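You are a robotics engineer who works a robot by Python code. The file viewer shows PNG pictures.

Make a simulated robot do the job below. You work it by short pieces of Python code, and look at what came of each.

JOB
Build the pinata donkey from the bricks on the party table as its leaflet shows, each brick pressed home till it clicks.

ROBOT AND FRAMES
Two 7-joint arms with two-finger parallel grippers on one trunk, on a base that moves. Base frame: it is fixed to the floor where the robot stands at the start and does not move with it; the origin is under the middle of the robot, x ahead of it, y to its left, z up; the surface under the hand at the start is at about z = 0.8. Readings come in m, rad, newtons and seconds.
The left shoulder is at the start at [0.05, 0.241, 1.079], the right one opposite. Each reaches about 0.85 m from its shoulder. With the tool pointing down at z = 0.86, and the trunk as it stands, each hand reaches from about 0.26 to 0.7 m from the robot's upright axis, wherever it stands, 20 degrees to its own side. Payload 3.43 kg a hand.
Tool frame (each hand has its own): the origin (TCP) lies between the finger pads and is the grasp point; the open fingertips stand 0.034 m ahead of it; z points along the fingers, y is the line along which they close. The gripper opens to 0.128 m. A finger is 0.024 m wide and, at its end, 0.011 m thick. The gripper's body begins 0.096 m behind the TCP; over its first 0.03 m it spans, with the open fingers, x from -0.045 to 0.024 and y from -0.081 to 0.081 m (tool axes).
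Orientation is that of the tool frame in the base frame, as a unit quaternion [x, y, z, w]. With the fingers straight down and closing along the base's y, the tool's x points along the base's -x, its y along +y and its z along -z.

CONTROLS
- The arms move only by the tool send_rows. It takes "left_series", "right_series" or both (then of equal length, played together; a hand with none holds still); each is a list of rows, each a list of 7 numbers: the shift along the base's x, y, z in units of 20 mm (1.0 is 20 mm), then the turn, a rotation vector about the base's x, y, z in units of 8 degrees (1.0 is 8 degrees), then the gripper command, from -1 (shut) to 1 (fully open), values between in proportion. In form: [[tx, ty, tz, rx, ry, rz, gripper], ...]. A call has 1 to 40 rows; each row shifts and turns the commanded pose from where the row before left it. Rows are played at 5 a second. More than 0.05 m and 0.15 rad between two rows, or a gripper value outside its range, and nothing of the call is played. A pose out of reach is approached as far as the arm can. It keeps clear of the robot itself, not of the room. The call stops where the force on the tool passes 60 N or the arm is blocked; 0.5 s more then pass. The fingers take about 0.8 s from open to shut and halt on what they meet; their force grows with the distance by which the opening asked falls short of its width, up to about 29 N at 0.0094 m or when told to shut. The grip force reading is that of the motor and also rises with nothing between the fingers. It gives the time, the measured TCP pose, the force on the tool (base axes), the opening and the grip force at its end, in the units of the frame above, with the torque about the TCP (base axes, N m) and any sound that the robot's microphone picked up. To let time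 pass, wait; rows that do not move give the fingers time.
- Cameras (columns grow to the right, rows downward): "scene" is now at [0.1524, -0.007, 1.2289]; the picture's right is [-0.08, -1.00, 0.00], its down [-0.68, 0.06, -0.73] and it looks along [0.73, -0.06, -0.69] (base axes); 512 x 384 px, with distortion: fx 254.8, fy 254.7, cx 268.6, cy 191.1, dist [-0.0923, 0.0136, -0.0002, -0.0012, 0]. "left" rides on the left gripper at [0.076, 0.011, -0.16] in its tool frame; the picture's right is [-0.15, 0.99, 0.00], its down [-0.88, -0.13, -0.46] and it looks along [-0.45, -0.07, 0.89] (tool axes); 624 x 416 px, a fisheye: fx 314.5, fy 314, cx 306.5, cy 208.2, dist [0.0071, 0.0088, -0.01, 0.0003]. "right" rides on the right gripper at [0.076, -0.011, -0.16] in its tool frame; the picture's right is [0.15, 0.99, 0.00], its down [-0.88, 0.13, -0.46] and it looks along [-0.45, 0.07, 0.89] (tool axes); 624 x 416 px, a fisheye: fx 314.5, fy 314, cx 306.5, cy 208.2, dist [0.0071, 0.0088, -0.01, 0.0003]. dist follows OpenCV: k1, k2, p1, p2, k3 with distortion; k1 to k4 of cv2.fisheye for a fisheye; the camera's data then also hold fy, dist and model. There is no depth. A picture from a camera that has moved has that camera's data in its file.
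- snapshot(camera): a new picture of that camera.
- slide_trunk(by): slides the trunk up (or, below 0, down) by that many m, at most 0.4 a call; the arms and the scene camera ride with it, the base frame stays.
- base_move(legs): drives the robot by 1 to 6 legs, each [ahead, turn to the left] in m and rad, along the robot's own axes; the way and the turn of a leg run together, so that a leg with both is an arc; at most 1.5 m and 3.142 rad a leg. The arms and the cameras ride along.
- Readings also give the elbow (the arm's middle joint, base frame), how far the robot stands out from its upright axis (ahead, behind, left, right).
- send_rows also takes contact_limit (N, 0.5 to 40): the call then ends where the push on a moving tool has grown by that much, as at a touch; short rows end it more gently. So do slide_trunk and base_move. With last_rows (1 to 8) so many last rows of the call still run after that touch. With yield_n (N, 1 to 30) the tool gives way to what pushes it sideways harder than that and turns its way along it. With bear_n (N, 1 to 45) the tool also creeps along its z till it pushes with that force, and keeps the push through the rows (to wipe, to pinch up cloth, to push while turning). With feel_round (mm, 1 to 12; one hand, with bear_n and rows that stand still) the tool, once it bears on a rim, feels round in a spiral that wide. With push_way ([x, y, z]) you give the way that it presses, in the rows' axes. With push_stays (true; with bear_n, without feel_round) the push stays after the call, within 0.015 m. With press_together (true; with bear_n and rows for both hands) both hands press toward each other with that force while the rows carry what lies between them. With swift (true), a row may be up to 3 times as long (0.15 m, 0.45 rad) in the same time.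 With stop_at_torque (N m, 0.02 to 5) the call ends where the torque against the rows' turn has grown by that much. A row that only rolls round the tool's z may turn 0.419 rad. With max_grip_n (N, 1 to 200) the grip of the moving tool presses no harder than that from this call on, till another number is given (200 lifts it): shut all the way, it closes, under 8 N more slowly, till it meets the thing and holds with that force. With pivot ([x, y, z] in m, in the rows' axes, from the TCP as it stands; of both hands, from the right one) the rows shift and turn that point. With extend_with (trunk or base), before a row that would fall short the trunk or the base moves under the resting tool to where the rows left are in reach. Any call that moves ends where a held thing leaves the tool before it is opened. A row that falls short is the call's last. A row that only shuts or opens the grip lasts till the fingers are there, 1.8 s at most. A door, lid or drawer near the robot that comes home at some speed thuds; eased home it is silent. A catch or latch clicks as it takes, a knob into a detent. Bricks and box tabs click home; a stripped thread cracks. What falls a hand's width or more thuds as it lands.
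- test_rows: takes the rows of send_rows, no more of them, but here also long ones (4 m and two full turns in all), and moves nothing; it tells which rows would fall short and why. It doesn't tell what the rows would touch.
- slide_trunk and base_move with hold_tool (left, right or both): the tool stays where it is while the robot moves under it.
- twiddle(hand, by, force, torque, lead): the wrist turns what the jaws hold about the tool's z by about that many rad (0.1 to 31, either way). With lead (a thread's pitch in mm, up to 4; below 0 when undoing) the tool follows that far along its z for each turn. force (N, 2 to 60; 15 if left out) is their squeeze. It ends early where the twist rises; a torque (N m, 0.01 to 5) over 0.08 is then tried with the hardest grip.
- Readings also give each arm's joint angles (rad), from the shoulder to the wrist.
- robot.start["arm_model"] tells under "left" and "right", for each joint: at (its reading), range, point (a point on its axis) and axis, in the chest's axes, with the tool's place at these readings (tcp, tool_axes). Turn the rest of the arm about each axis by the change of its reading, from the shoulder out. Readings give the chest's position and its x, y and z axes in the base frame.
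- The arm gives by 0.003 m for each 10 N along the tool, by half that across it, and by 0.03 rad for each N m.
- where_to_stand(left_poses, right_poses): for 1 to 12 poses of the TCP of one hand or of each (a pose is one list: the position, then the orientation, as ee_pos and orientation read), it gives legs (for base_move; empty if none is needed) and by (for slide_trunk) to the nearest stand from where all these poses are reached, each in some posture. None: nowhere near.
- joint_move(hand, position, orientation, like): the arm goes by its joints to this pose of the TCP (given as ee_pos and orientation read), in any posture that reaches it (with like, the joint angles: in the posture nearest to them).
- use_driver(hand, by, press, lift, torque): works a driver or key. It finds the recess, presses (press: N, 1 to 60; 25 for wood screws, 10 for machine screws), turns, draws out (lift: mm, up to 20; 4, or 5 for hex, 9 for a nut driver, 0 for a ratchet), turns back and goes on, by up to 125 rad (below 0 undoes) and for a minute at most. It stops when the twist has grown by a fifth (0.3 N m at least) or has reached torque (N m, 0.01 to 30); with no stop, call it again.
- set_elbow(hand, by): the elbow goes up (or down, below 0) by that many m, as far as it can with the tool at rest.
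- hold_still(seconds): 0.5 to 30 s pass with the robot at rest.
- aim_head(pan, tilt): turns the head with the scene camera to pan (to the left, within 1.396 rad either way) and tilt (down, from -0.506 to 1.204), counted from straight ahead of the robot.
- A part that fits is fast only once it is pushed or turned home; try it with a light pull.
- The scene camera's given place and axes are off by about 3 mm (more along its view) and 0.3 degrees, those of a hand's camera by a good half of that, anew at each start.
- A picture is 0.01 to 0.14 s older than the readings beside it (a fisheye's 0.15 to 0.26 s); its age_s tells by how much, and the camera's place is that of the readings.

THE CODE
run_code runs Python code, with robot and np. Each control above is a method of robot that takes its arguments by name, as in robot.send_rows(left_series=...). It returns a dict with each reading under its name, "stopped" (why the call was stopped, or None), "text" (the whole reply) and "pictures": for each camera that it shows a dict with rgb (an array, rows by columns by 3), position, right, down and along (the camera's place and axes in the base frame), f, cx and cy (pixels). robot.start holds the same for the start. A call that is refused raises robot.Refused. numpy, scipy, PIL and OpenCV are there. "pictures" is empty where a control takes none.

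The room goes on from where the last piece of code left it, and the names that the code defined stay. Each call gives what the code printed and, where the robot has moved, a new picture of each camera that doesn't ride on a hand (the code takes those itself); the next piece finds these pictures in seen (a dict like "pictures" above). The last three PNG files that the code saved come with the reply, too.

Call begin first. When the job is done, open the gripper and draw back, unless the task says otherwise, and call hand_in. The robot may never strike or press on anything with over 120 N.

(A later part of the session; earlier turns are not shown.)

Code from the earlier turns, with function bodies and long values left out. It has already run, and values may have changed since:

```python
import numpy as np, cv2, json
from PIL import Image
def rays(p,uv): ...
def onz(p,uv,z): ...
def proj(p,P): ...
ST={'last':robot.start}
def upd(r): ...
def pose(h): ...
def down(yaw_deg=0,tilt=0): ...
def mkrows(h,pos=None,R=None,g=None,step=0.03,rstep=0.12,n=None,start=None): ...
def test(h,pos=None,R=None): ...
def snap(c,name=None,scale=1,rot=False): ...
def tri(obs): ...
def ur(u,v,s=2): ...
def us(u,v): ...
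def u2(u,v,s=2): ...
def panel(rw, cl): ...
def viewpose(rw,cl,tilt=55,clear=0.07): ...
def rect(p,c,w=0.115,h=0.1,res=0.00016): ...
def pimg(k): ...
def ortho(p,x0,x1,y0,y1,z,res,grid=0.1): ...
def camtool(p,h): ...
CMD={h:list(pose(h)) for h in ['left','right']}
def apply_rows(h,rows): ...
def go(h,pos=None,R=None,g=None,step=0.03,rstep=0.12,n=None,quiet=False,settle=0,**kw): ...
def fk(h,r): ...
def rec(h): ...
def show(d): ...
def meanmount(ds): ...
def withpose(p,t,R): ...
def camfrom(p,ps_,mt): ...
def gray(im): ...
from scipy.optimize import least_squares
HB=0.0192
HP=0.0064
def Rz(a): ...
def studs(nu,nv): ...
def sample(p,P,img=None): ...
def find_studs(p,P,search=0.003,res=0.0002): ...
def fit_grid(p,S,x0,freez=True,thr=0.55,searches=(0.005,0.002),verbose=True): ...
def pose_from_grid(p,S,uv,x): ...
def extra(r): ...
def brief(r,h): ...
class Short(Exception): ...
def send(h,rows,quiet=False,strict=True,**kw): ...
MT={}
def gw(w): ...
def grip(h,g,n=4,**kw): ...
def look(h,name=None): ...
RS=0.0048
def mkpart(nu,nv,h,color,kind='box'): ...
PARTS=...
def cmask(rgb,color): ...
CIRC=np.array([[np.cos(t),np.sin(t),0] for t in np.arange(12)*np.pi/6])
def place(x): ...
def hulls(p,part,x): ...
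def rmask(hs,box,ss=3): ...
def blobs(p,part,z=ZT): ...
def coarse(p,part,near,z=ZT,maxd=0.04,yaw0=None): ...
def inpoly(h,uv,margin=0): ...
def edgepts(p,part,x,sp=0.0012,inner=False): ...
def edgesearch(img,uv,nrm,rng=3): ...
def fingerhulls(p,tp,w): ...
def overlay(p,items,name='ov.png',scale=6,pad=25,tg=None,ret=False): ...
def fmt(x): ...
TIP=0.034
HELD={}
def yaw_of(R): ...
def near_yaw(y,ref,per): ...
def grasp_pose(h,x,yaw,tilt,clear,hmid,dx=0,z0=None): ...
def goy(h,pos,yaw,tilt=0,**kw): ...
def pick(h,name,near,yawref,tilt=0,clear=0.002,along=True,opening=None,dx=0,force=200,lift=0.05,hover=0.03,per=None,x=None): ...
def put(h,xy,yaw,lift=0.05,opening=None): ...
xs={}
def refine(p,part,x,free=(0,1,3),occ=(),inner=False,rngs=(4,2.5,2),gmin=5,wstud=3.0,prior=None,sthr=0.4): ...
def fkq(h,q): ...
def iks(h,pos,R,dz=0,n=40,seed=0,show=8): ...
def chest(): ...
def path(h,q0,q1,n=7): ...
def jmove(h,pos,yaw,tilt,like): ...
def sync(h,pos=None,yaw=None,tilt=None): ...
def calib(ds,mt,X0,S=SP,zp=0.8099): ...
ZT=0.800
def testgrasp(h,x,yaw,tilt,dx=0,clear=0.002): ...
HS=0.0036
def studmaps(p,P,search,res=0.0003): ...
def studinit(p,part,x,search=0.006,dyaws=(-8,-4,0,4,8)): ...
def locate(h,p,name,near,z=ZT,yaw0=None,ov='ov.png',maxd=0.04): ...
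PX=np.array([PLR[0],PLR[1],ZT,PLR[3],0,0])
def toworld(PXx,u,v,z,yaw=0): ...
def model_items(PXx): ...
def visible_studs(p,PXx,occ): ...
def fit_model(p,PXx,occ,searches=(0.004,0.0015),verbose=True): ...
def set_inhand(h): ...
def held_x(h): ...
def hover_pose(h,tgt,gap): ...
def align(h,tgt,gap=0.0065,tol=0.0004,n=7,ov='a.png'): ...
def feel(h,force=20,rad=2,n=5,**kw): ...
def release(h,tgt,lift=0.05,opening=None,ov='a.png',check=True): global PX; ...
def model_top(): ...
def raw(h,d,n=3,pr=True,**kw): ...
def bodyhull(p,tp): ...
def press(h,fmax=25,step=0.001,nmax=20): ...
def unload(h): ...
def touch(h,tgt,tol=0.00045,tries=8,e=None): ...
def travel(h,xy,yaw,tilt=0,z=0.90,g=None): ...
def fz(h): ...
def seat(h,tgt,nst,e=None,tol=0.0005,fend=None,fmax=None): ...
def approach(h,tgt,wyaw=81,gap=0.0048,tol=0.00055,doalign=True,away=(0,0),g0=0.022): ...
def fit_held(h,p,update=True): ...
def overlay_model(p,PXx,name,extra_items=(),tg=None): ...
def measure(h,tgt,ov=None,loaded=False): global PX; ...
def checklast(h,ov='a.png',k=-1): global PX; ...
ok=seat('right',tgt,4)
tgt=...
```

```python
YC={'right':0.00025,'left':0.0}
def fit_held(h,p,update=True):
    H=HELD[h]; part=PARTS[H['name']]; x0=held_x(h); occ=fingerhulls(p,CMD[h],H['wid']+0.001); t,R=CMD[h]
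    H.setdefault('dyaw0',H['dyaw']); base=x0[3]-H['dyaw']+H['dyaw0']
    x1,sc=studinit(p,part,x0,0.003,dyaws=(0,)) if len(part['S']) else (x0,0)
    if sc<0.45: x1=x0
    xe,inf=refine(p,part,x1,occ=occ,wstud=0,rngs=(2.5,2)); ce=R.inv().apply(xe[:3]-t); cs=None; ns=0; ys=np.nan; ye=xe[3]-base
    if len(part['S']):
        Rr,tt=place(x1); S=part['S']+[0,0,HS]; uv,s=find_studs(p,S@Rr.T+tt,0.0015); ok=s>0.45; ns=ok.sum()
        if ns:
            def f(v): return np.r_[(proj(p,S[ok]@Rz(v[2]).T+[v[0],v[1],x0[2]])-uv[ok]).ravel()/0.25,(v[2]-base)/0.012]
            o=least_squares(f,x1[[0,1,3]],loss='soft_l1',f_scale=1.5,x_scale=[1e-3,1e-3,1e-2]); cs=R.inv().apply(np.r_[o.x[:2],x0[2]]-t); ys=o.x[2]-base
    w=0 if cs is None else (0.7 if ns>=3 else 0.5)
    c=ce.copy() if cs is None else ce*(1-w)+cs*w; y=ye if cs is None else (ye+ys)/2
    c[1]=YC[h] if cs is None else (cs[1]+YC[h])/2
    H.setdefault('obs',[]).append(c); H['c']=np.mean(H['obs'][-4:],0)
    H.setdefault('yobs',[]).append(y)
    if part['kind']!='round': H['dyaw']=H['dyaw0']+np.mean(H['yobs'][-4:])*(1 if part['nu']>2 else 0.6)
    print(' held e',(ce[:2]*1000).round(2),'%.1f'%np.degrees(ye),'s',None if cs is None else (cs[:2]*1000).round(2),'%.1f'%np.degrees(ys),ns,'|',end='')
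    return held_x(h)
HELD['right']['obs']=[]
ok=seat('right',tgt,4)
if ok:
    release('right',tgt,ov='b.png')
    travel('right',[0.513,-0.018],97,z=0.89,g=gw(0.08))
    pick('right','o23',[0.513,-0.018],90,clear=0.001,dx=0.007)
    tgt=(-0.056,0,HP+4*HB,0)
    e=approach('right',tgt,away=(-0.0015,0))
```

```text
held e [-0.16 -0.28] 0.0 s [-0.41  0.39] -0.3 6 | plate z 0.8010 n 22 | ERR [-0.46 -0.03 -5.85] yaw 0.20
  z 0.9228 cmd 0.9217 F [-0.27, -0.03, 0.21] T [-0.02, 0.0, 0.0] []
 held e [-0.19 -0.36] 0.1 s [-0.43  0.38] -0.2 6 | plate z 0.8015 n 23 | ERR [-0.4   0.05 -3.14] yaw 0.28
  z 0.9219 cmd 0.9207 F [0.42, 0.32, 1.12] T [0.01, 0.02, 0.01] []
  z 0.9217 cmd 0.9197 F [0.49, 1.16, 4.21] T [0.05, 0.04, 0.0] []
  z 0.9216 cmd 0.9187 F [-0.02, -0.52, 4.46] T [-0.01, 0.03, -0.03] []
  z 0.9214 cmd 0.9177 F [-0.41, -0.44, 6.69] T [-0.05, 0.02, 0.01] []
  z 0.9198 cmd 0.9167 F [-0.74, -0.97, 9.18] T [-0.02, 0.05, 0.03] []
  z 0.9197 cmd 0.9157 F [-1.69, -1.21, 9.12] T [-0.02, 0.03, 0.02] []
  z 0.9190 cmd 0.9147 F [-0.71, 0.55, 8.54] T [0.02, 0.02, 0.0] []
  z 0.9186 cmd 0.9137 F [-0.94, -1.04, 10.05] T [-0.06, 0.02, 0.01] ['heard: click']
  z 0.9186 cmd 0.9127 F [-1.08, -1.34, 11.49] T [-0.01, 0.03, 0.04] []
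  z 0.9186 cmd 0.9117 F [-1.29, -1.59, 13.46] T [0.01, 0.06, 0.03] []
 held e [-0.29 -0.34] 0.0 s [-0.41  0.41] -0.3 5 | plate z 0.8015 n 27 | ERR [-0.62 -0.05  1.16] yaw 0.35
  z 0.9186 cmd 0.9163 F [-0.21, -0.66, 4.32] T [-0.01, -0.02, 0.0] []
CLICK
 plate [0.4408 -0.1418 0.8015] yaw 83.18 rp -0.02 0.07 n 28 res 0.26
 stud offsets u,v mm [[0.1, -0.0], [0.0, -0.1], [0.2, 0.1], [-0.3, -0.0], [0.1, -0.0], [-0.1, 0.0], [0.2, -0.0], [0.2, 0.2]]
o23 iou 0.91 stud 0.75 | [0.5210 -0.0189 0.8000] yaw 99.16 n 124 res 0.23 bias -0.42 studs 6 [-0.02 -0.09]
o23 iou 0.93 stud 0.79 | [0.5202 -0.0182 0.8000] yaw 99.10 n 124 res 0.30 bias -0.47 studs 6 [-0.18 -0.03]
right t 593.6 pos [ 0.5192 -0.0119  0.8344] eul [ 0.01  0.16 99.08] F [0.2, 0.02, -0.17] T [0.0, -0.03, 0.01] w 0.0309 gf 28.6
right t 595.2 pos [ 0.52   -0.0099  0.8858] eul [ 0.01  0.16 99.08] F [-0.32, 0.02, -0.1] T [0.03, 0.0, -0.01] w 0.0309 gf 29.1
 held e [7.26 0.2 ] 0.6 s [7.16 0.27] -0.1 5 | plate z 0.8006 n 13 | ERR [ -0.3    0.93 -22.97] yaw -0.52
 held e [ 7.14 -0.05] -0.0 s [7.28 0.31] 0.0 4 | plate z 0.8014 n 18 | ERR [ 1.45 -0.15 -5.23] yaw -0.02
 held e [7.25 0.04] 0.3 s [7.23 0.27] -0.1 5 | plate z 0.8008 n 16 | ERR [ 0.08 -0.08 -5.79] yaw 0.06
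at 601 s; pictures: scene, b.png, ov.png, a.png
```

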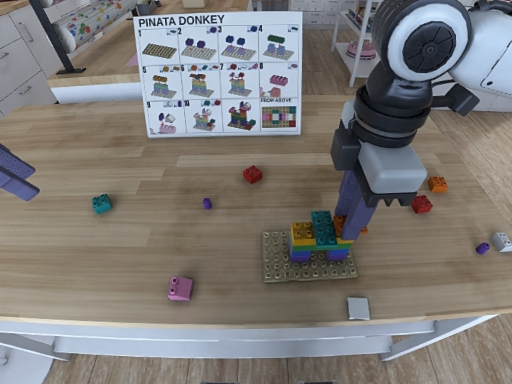

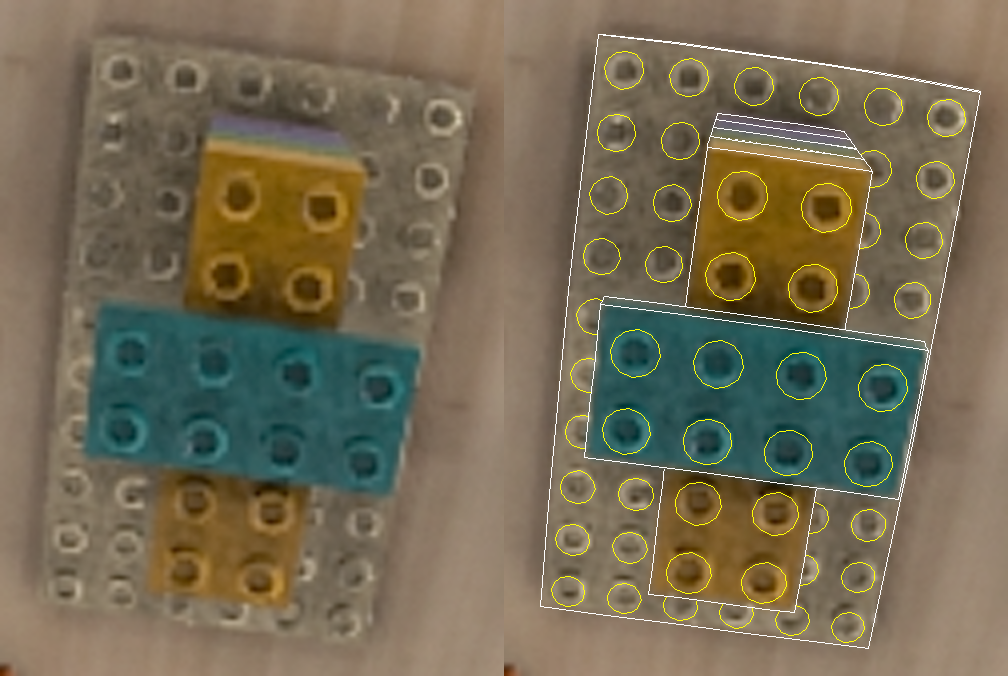

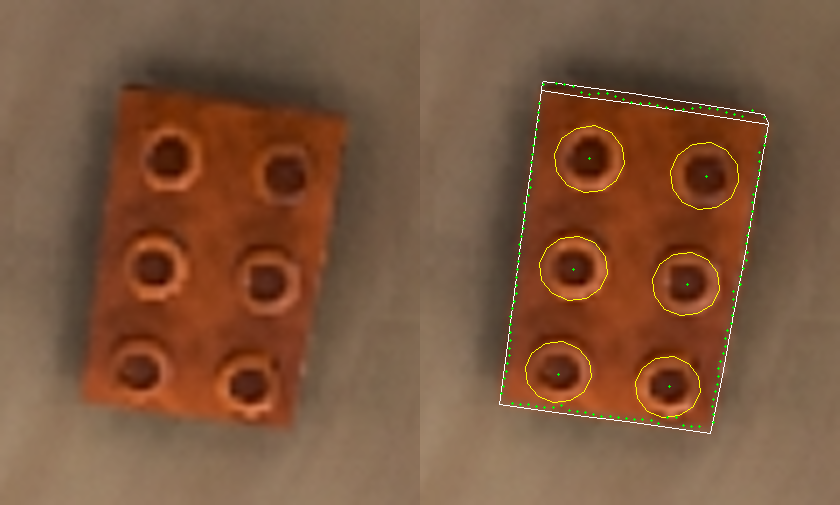

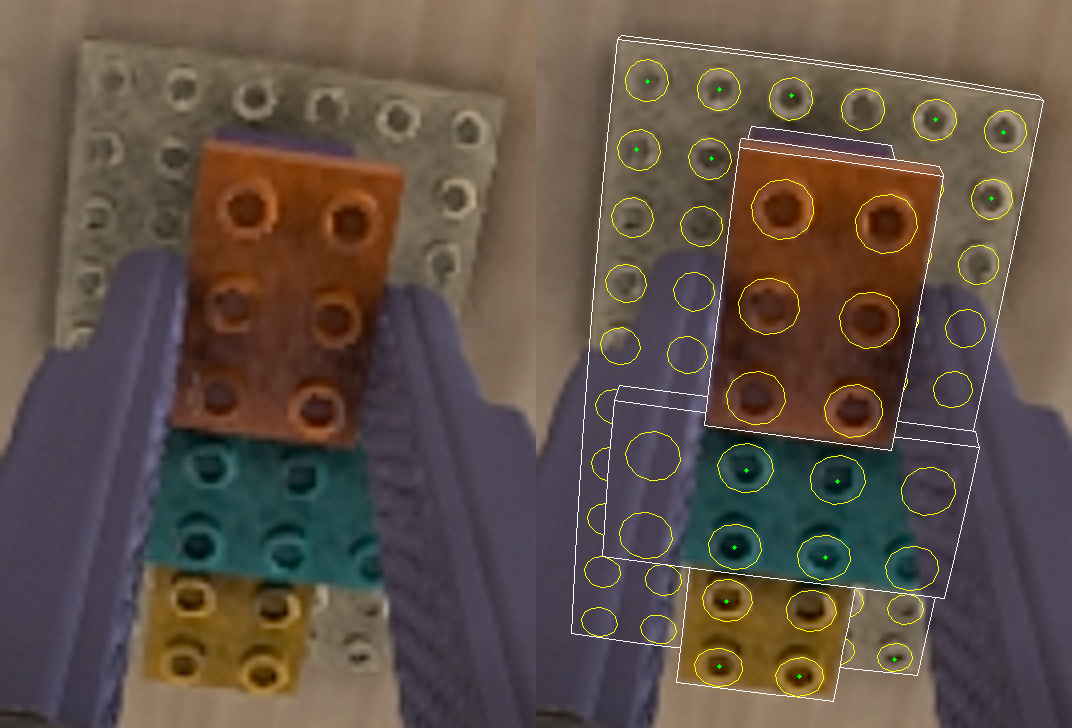

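```python
MT['right']=(MT['right'][0]+[0,0,0.0007],MT['right'][1]); HELD['right']['obs']=[]
ok=seat('right',tgt,4)
if ok:
    release('right',tgt,ov='b.png')
    travel('right',xs['o22'][:2],73,z=0.89,g=gw(0.08))
    pick('right','o22',xs['o22'],73,clear=0.004)
    tgt=(0.016,0,HP+4*HB,0)
    e=approach('right',tgt,away=(0.0015,0))
```

```text
held e [ 7.49 -0.  ] 0.3 s [7.5 0.3] -0.1 6 | plate z 0.8002 n 16 | ERR [ 0.29 -0.1  -6.37] yaw 0.07
  z 0.9217 cmd 0.9210 F [0.22, 0.41, 0.39] T [0.0, -0.02, -0.03] []
 held e [ 7.52 -0.08] 0.3 s [7.48 0.29] -0.1 6 | plate z 0.8008 n 17 | ERR [-0.21 -0.07 -2.62] yaw -0.01
  z 0.9217 cmd 0.9200 F [-0.4, -0.82, 2.82] T [-0.01, 0.02, 0.0] []
  z 0.9215 cmd 0.9190 F [-0.38, -0.3, 4.31] T [0.0, -0.01, 0.01] []
  z 0.9213 cmd 0.9180 F [-0.28, -0.64, 6.72] T [-0.01, 0.01, 0.01] []
  z 0.9201 cmd 0.9170 F [-0.77, -1.02, 8.71] T [0.0, -0.01, 0.01] []
  z 0.9201 cmd 0.9160 F [-0.69, -0.6, 8.86] T [-0.04, 0.02, -0.01] []
  z 0.9199 cmd 0.9150 F [-0.59, -0.75, 8.96] T [-0.05, 0.0, 0.01] []
  z 0.9178 cmd 0.9140 F [-0.91, -0.74, 9.16] T [-0.02, 0.0, 0.03] []
  z 0.9188 cmd 0.9130 F [-0.33, -1.48, 10.11] T [0.0, 0.03, 0.04] ['heard: click']
  z 0.9188 cmd 0.9120 F [-1.28, -1.43, 13.29] T [0.03, 0.07, 0.02] []
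 held e [7.62 0.13] 0.6 s [7.47 0.3 ] -0.2 5 | plate z 0.8013 n 19 | ERR [-0.25 -0.14  0.79] yaw 0.08
  z 0.9188 cmd 0.9165 F [-0.32, -0.15, 2.49] T [0.03, -0.06, 0.0] []
CLICK
 plate [0.4393 -0.1426 0.8003] yaw 82.86 rp 0.03 0.12 n 32 res 0.22
 stud offsets u,v mm [[0.2, -0.1], [0.1, -0.1], [0.3, -0.1], [0.0, -0.2], [-0.1, -0.0], [-0.2, 0.0]]
o22 iou 0.90 stud 0.79 | [0.5488 -0.4806 0.8000] yaw 73.24 n 106 res 0.18 bias -0.23 studs 4 [-0.04 -0.43]
o22 iou 0.90 stud 0.72 | [0.5498 -0.4807 0.8000] yaw 73.65 n 106 res 0.21 bias -0.34 studs 4 [-0.45 -0.44]
right t 622.7 pos [ 0.5519 -0.4803  0.8376] eul [ 0.09 -0.07 73.74] F [-0.03, 0.08, -0.02] T [-0.01, -0.03, 0.02] w 0.0307 gf 28.7
right t 624.2 pos [ 0.5487 -0.4817  0.8864] eul [ 0.09 -0.07 73.74] F [0.03, -0.03, -0.16] T [0.01, 0.0, -0.01] w 0.0307 gf 29.5
 held e [ 0.86 -0.06] -0.5 s [0.67 0.09] -0.3 3 | plate z 0.8001 n 23 | ERR [ -0.05  -0.43 -22.14] yaw -0.05
 held e [ 0.97 -0.12] -0.3 s [0.65 0.46] -0.3 2 | plate z 0.7996 n 22 | ERR [-1.82 -0.35 -6.48] yaw -0.13
 held e [ 0.86 -0.04] -0.2 s [0.78 0.53] -0.3 3 | plate z 0.7997 n 22 | ERR [-0.38 -0.44 -4.76] yaw -0.15
 held e [0.85 0.14] -0.1 s [0.62 0.48] -0.9 3 | plate z 0.7997 n 23 | ERR [-0.38 -0.42 -4.75] yaw -0.05
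 held e [0.77 0.07] -0.3 s [0.72 0.4 ] -0.0 3 | plate z 0.7993 n 22 | ERR [ 0.4 -0.4 -5.1] yaw -0.09
 held e [ 0.79 -0.06] -0.1 s [0.82 0.44] -0.5 2 | plate z 0.7994 n 23 | ERR [ 0.39  0.6  -5.02] yaw -0.06
 held e [0.84 0.04] -0.2 s [0.77 0.41] -0.4 2 | plate z 0.7996 n 22 | ERR [ 0.32 -0.43 -4.88] yaw -0.07
at 635 s; pictures: scene, b.png, ov.png, a.png
```

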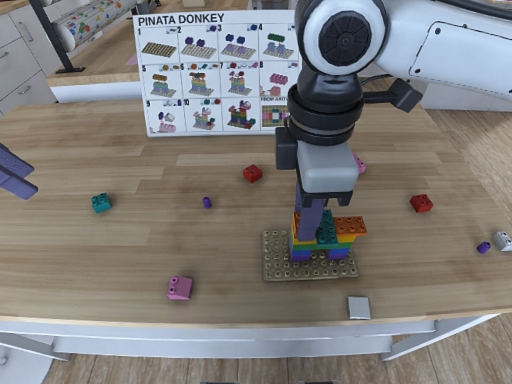

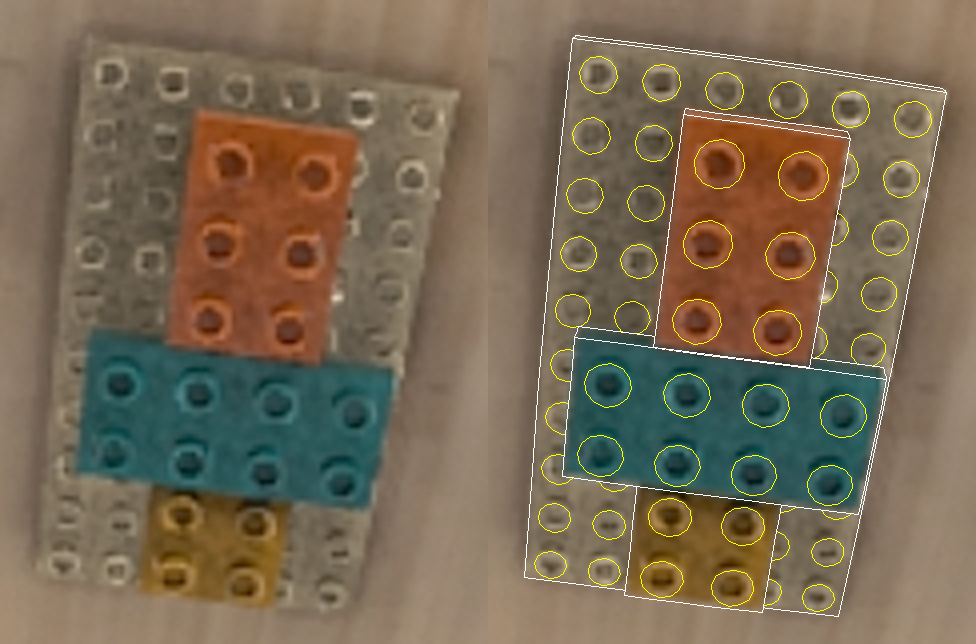

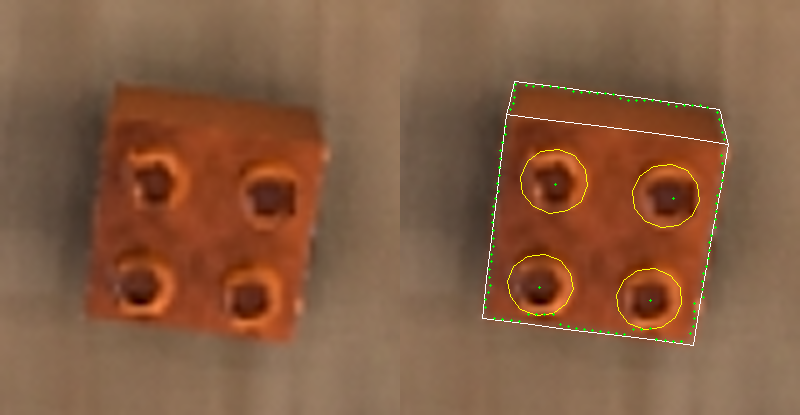

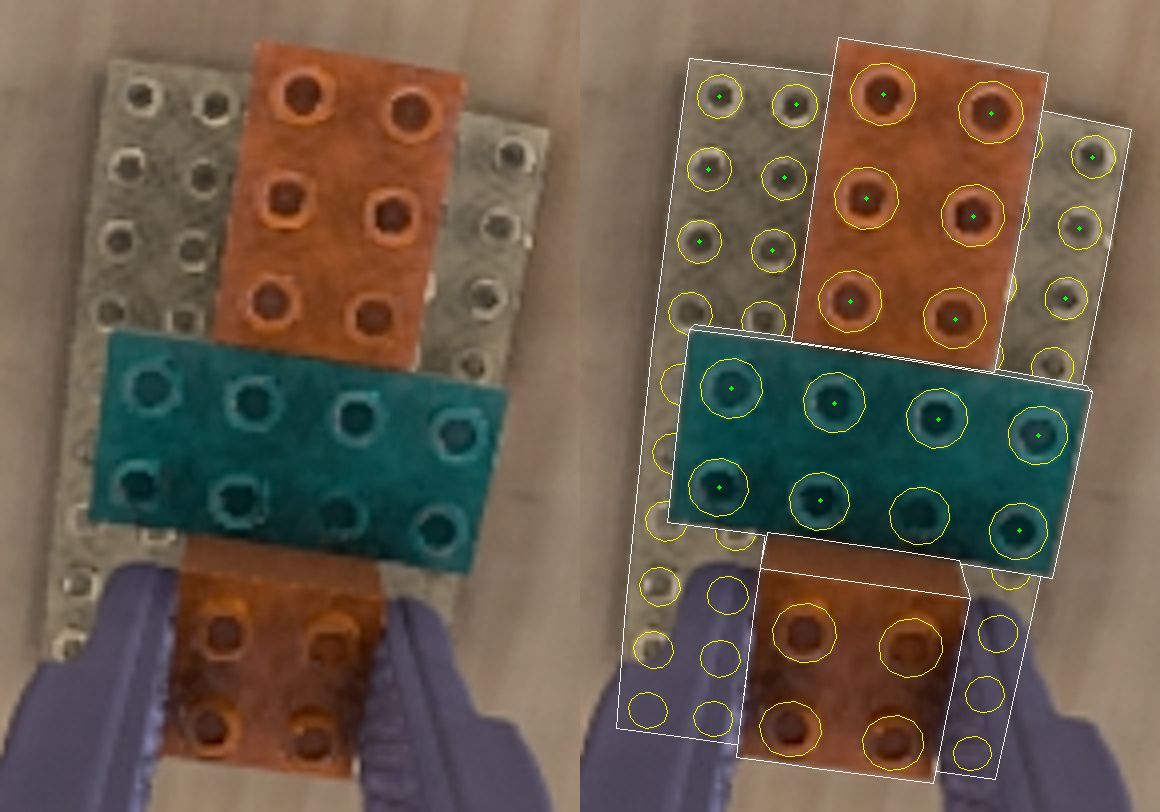

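```python
ok=seat('right',tgt,4)
if ok:
    release('right',tgt,ov='b.png')
    go('right',[0.40,-0.19,0.975],quiet=True)
    rows=mkrows('right',[0.335,-0.195,0.97],down(171),start=CMD['right'])+mkrows('right',[0.335,-0.195,0.836],down(171),start=(np.array([0.335,-0.195,0.97]),down(171)))
    print(robot.test_rows(right_series=rows)['text'])
```

```text
held e [ 0.84 -0.09] -0.1 s [0.76 0.4 ] -0.4 2 | plate z 0.7996 n 22 | ERR [ 0.35 -0.42 -4.88] yaw -0.10
  z 0.9247 cmd 0.9232 F [-0.47, -0.09, 2.37] T [0.0, 0.02, 0.02] []
 held e [0.73 0.02] -0.1 s [0.55 0.52] -0.5 2 | plate z 0.8000 n 23 | ERR [ 0.04 -0.06 -3.55] yaw 0.02
  z 0.9245 cmd 0.9222 F [-1.09, -0.2, 4.03] T [-0.01, 0.02, -0.03] []
  z 0.9243 cmd 0.9212 F [-0.82, -0.29, 6.99] T [-0.02, 0.01, -0.05] []
  z 0.9242 cmd 0.9202 F [-0.5, -0.85, 9.16] T [0.0, -0.01, -0.02] []
  z 0.9236 cmd 0.9192 F [-0.65, -1.34, 10.84] T [-0.06, 0.03, -0.04] []
  z 0.9235 cmd 0.9182 F [-2.3, -0.4, 10.95] T [-0.06, 0.1, -0.07] []
  z 0.9225 cmd 0.9172 F [-3.4, -0.5, 10.32] T [-0.04, 0.08, -0.04] []
  z 0.9210 cmd 0.9162 F [-1.14, -1.38, 10.66] T [-0.03, 0.06, -0.01] ['heard: click']
  z 0.9209 cmd 0.9152 F [-1.53, -1.62, 13.13] T [-0.05, 0.02, -0.01] []
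 held e [ 0.21 -0.01] 0.3 s [0.79 0.48] 0.6 2 | plate z 0.7999 n 22 | ERR [-0.04 -0.07  0.12] yaw -0.07
  z 0.9210 cmd 0.9197 F [-0.9, -0.7, 3.4] T [0.03, -0.09, -0.02] []
CLICK
 plate [0.4408 -0.1436 0.8008] yaw 82.61 rp -0.10 0.04 n 30 res 0.16
 stud offsets u,v mm [[0.1, 0.1], [-0.1, 0.7], [0.1, -0.2], [0.3, 0.0]]
every row is in reach
at 648 s; pictures: scene, a.png, b.png
```

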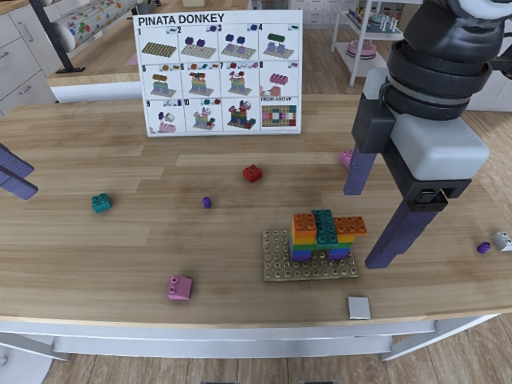

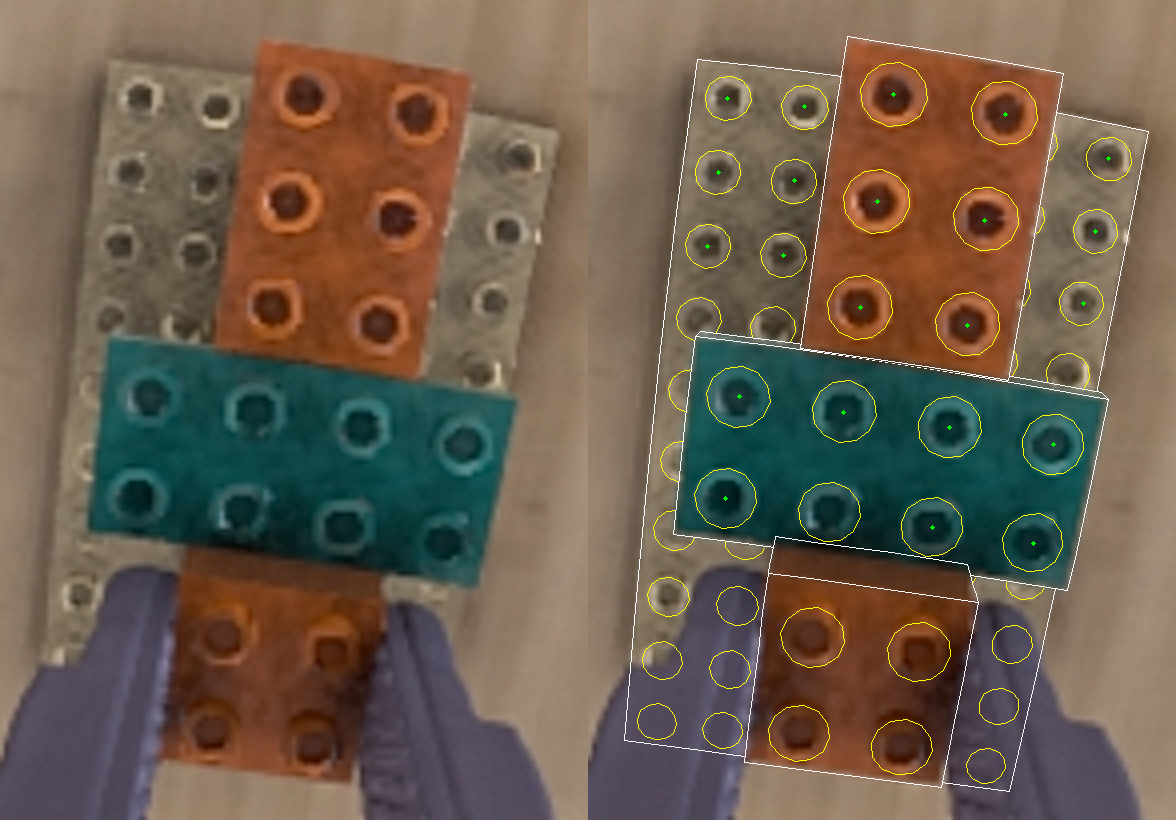

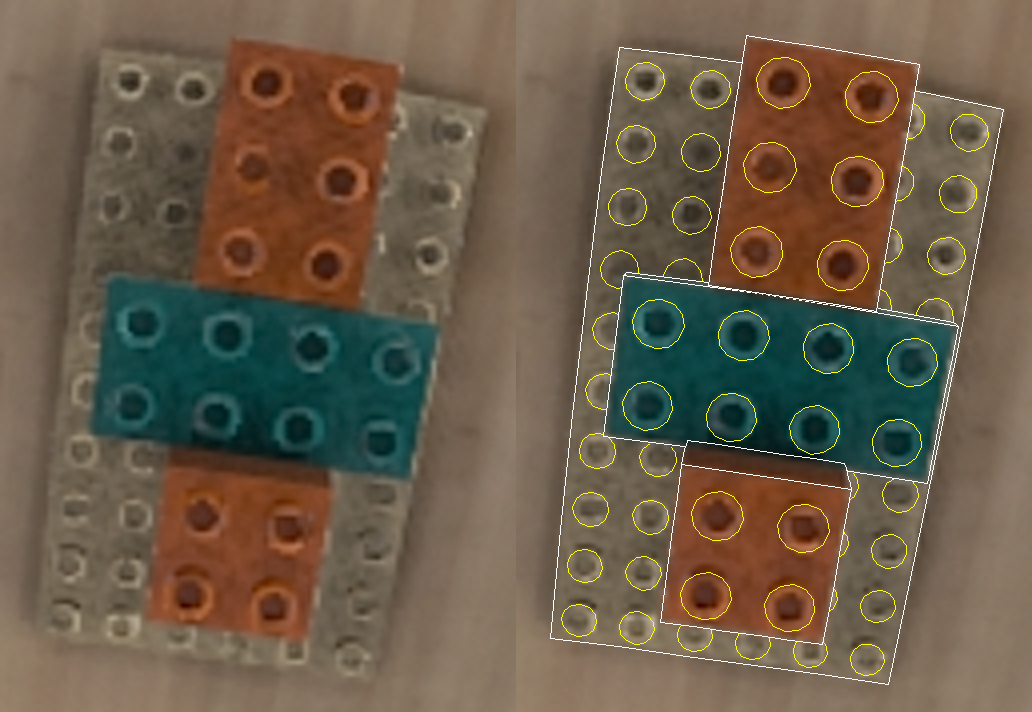

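```python
goy('right',[0.335,-0.195,0.975],171,g=gw(0.08),quiet=True)
go('right',[0.335,-0.195,0.885],settle=3)
p=look('right','a.png')
xs['tile'],_=locate('right',p,'tile',[0.335,-0.195])
```

```text
right t 652.5 pos [ 0.3346 -0.1954  0.8855] eul [ -0.01   0.11 171.05] F [0.53, 0.31, -0.01] T [0.01, -0.02, 0.01] w 0.0801 gf 0.1
Traceback (most recent call last):
  File "code75", line 5, in <module>
    xs['tile'],_=locate('right',p,'tile',[0.335,-0.195])
                 ~~~~~~^^^^^^^^^^^^^^^^^^^^^^^^^^^^^^^^^
  File "code53", line 17, in locate
    part=PARTS[name]; x,iou=coarse(p,part,np.array(near),z,maxd,yaw0)
                            ~~~~~~^^^^^^^^^^^^^^^^^^^^^^^^^^^^^^^^^^^
  File "code28", line 53, in coarse
    if not B or np.linalg.norm(B[0][0][:2]-near[:2])>maxd: raise RuntimeError('part not found near %s: %s'%(near,[b[0].round(3) for b in B[:4]]))
                                                           ^^^^^^^^^^^^^^^^^^^^^^^^^^^^^^^^^^^^^^^^^^^^^^^^^^^^^^^^^^^^^^^^^^^^^^^^^^^^^^^^^^^^^^
RuntimeError: part not found near [ 0.335 -0.195]: [array([ 0.28 , -0.174,  0.804]), array([ 0.295, -0.054,  0.804]), array([ 0.314, -0.025,  0.804]), array([ 0.041, -0.169,  0.804])]
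at 653 s; pictures: scene, a.png
```

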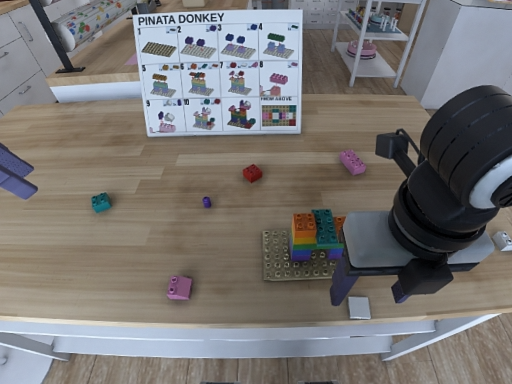

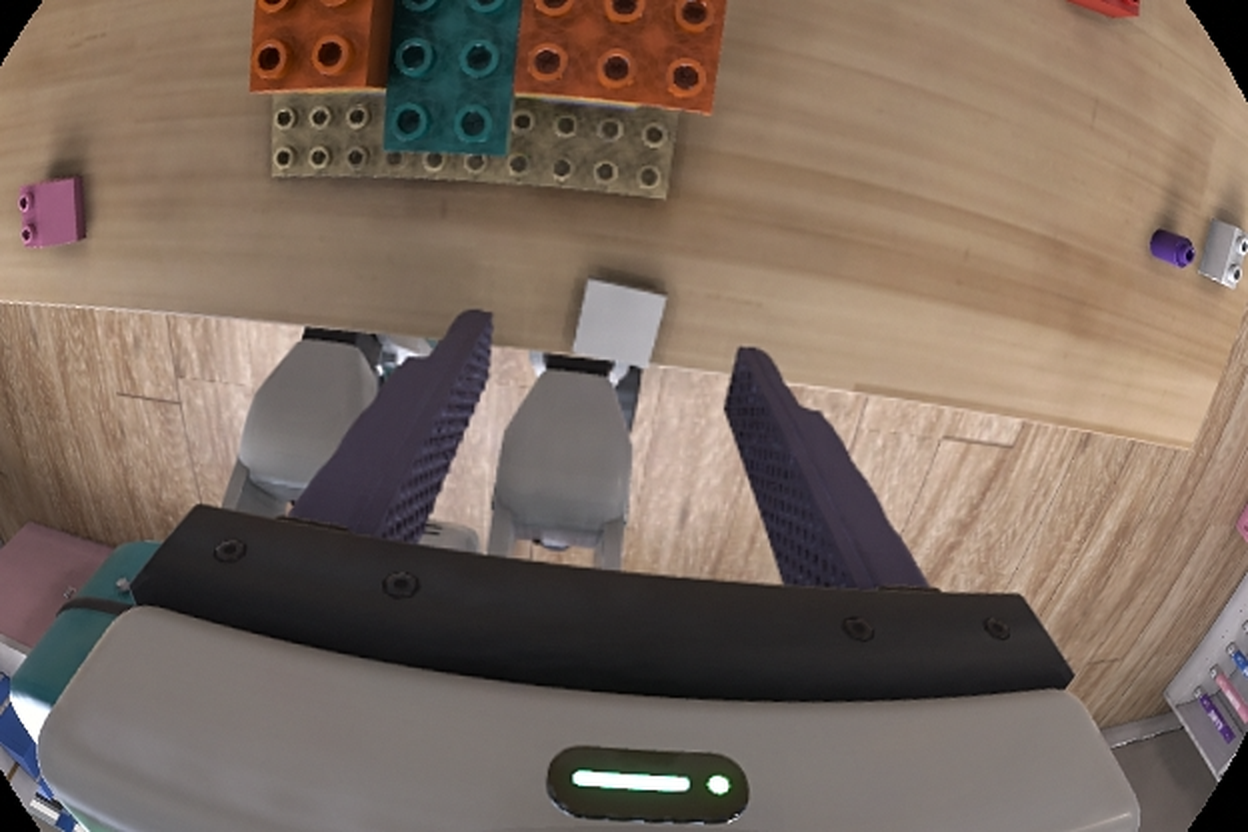

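```python
C=onz(p,[u2(589,282),u2(666,296),u2(649,367),u2(573,352)],ZT+HP); print(C)
d=(C[3]-C[0])+(C[2]-C[1]); x=np.r_[C.mean(0)[:2],ZT,np.arctan2(d[1],d[0])]
_locate=locate
def locate(h,p,name,near,z=ZT,yaw0=None,ov='ov.png',maxd=0.04):
    if name!='tile': return _locate(h,p,name,near,z,yaw0,ov,maxd)
    part=PARTS[name]; x2,inf=refine(p,part,near,occ=fingerhulls(p,CMD[h],ST['last'][h+'_width']),rngs=(4,2.5,2))
    print(name,fmt(x2),'n',inf['n'],'res %.2f bias %.2f'%(inf['res'],inf['bias']))
    if ov: overlay(p,[(part,x2)],ov,tg=inf['tgt'],scale=5,pad=15)
    return x2,(1.0 if inf['res']<0.5 and inf['n']>50 else 0)
x,_=locate('right',p,'tile',x)
pick('right','tile',x,171,x=x,clear=0.0018,lift=0.03)
look('right','a.png');
```

```text
[[ 0.3507 -0.1866  0.8064]
 [ 0.3448 -0.2166  0.8064]
 [ 0.3146 -0.2102  0.8064]
 [ 0.3215 -0.1794  0.8064]]
tile [0.3319 -0.1976 0.8000] yaw 167.03 n 99 res 0.23 bias -0.47
tile [0.3321 -0.1983 0.8000] yaw 166.77 n 99 res 0.42 bias -0.57
right t 657.1 pos [ 0.3315 -0.1987  0.8369] eul [  0.11   0.01 166.91] F [0.19, 0.0, -0.13] T [-0.03, 0.02, 0.0] w 0.0305 gf 28.8
right t 658.2 pos [ 0.3318 -0.1993  0.8651] eul [  0.11   0.01 166.91] F [-0.31, -0.96, 0.94] T [0.03, 0.04, -0.02] w 0.0305 gf 28.9
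at 658 s; pictures: scene, ov.png, a.png
```

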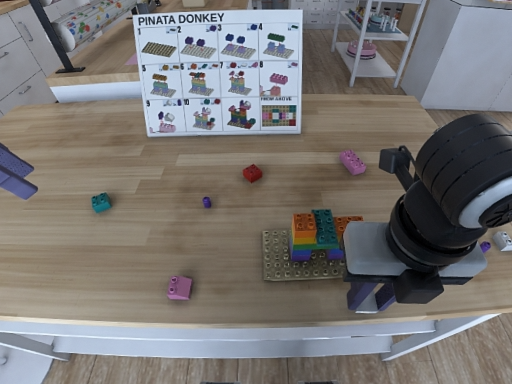

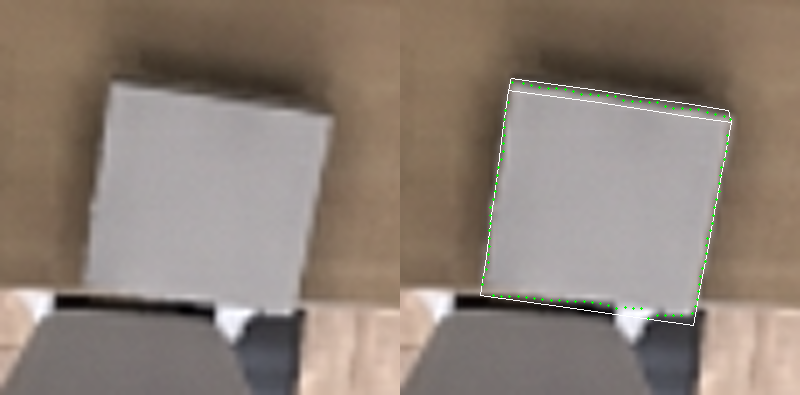

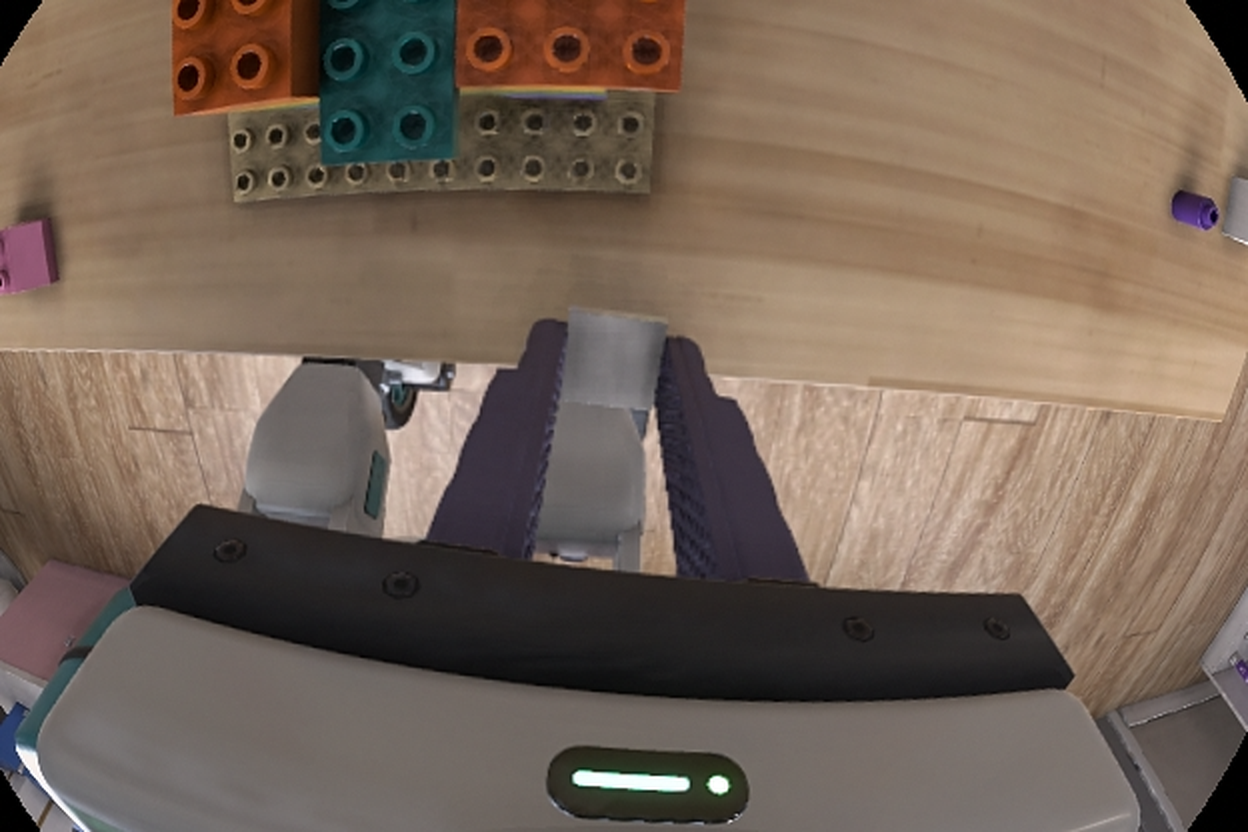

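```python
tgt=(-0.016,0,HP+4*HB+HP,0)
approach('right',tgt,away=(-0.002,0),doalign=False)
e,ey,p=measure('right',tgt,'a.png')
xh=held_x('right')
overlay(p,[(PARTS['tile'],xh)],'b.png',scale=9,pad=14)
```

```text
held e [1.58 0.12] 0.7 s None nan 0 | plate z 0.7998 n 22 | ERR [  2.1    0.31 -22.98] yaw -0.38
 held e [1.58 0.08] 0.6 s None nan 0 | plate z 0.8008 n 19 | ERR [ 2.39  0.44 -5.04] yaw 0.10
at 665 s; pictures: scene, a.png, b.png
```

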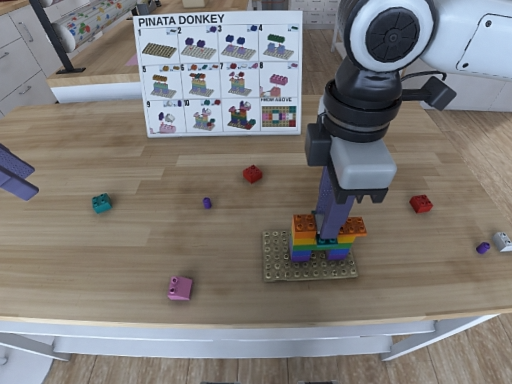

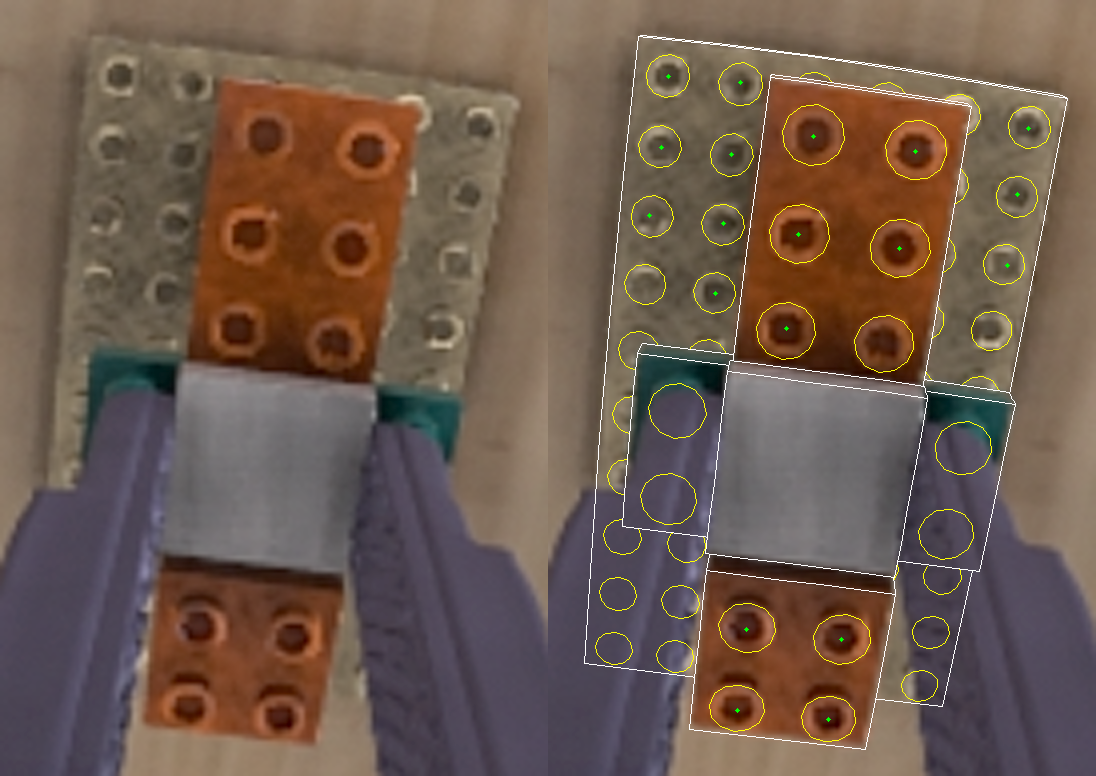

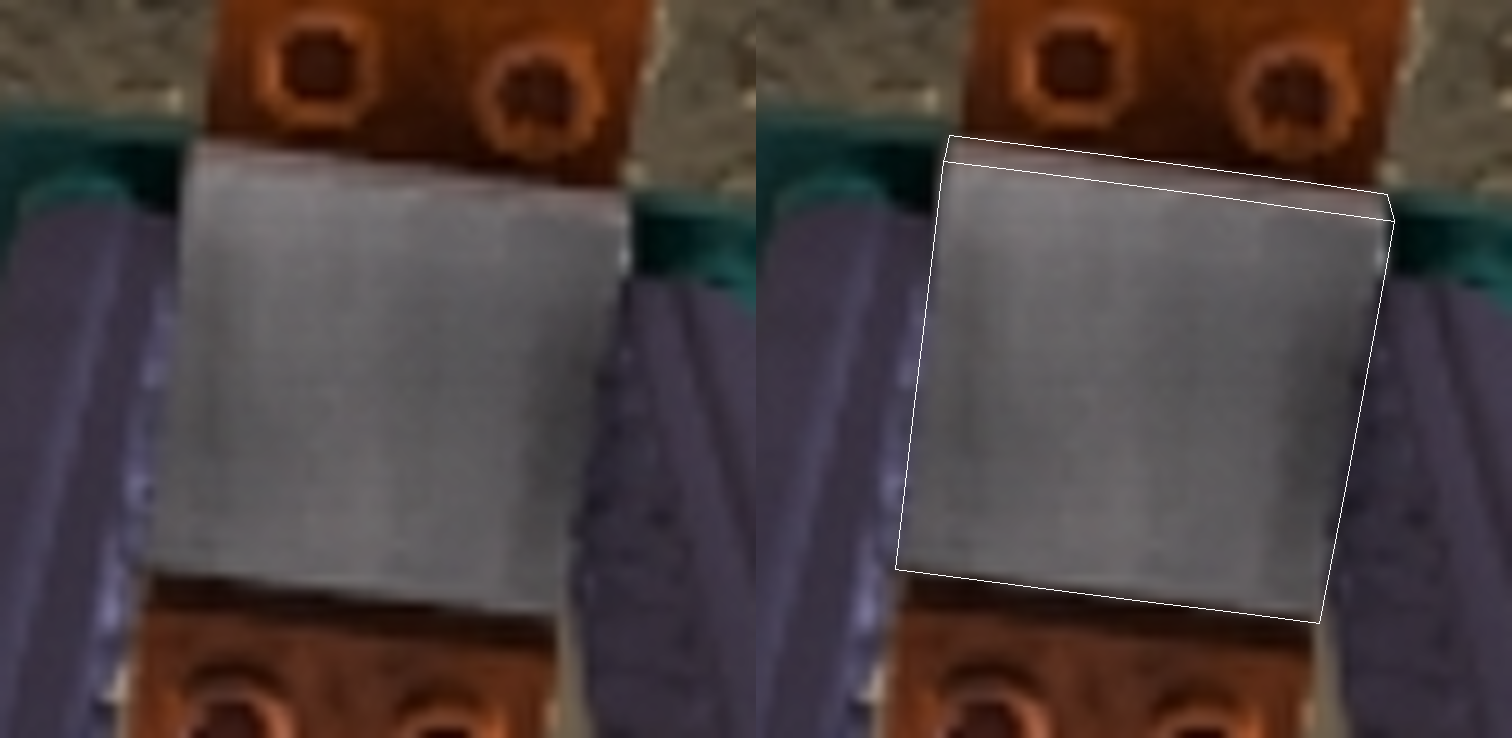

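```python
HELD['right']['dyaw0']+=np.radians(0.5); HELD['right']['yobs']=[]
e=align('right',tgt,gap=0.0048,tol=0.00055)
ok=seat('right',tgt,4,fmax=14)
```

```text
held e [1.59 0.08] 0.1 s None nan 0 | plate z 0.8008 n 19 | ERR [ 2.39  0.44 -5.03] yaw -0.09
 held e [1.61 0.12] 0.1 s None nan 0 | plate z 0.8006 n 22 | ERR [ 0.48 -0.5  -5.18] yaw -0.00
 held e [1.61 0.12] 0.2 s None nan 0 | plate z 0.8005 n 21 | ERR [ 0.55  0.38 -5.31] yaw -0.02
 held e [1.62 0.08] 0.1 s None nan 0 | plate z 0.8007 n 21 | ERR [ 0.41  0.16 -5.08] yaw -0.15
 held e [1.62 0.08] 0.1 s None nan 0 | plate z 0.8007 n 21 | ERR [ 0.42  0.16 -5.08] yaw -0.15
  z 0.9291 cmd 0.9287 F [0.03, -0.24, 1.53] T [-0.05, 0.01, 0.02] []
 held e [1.58 0.11] 0.1 s None nan 0 | plate z 0.8000 n 21 | ERR [ 0.3   0.01 -3.59] yaw -0.06
  z 0.9288 cmd 0.9277 F [0.09, -0.4, 3.88] T [-0.04, 0.02, -0.03] []
  z 0.9288 cmd 0.9267 F [-0.32, -0.53, 4.22] T [0.0, -0.01, -0.01] []
  z 0.9286 cmd 0.9257 F [-0.55, -1.11, 6.83] T [-0.04, -0.02, -0.01] []
  z 0.9300 cmd 0.9247 F [-0.24, -1.31, 8.8] T [-0.08, 0.06, -0.01] []
  z 0.9297 cmd 0.9237 F [-0.53, -0.83, 11.29] T [-0.05, 0.03, -0.04] []
  z 0.9277 cmd 0.9227 F [-0.43, -1.76, 12.24] T [-0.01, 0.11, 0.02] []
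  z 0.9277 cmd 0.9217 F [-1.26, -1.25, 13.54] T [-0.04, 0.12, -0.02] []
  z 0.9277 cmd 0.9207 F [-0.24, 0.07, 15.46] T [-0.02, 0.12, 0.0] []
 held e [1.58 0.16] 0.1 s None nan 0 | plate z 0.8000 n 20 | ERR [ 0.35 -0.   -2.26] yaw -0.12
  z 0.9278 cmd 0.9260 F [-0.01, -0.6, 4.33] T [0.06, 0.01, -0.03] []
NO CLICK
at 675 s; pictures: scene, a.png
```

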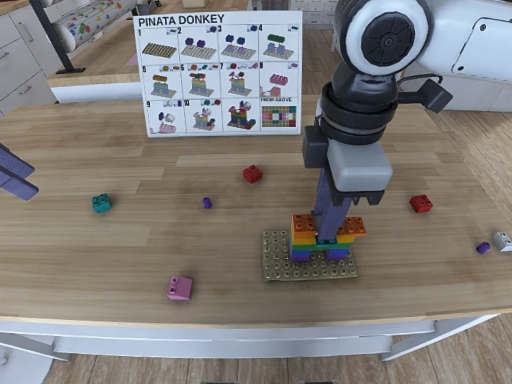

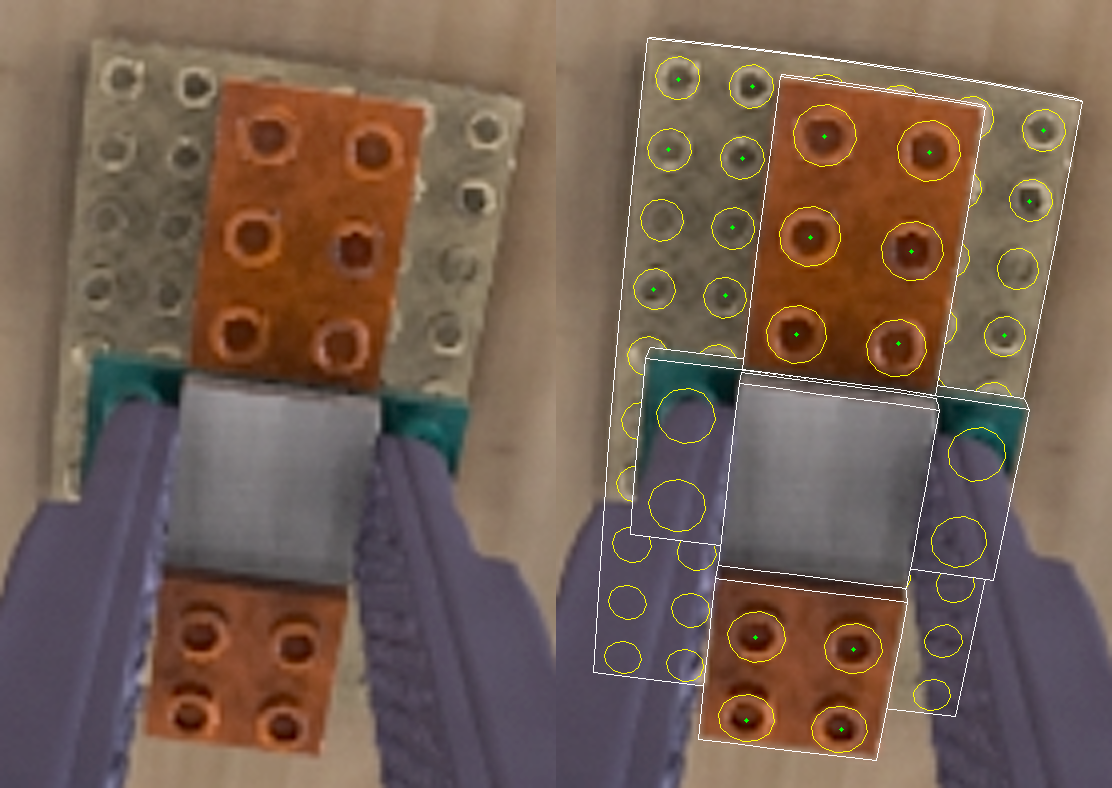

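```python
raw('right',np.array([0,0,0.0017]),n=2)
release('right',tgt,lift=0.025,ov='b.png')
T=toworld(PX,-0.0175,0,HP+4*HB+2*HP)
grip('right',-1,n=5,max_grip_n=10)
sync('right',[T[0],T[1],T[2]+TIP+0.012],np.degrees(PX[3]),0)
r=go('right',[T[0],T[1],T[2]+TIP+0.0035],step=0.004,settle=3,contact_limit=3)
look('right','a.png');
```

```text
z 0.9278 cmd 0.9277 F [-0.23, 0.02, -0.24] T [0.03, 0.02, 0.01] []
 plate [0.4399 -0.1419 0.8002] yaw 82.77 rp 0.04 0.12 n 27 res 0.23
right t 686.3 pos [ 0.4366 -0.1562  0.9525] eul [-0.08 -0.09 82.3 ] F [0.03, -0.02, 0.0] T [0.01, 0.0, 0.0] w 0.01 gf 0.3
right t 688.6 pos [ 0.4386 -0.1593  0.9342] eul [-0.31 -0.18 82.87] F [-0.47, -0.14, -0.29] T [0.05, -0.04, -0.03] w 0.0002 gf 14.4
at 689 s; pictures: scene, b.png, a.png
```

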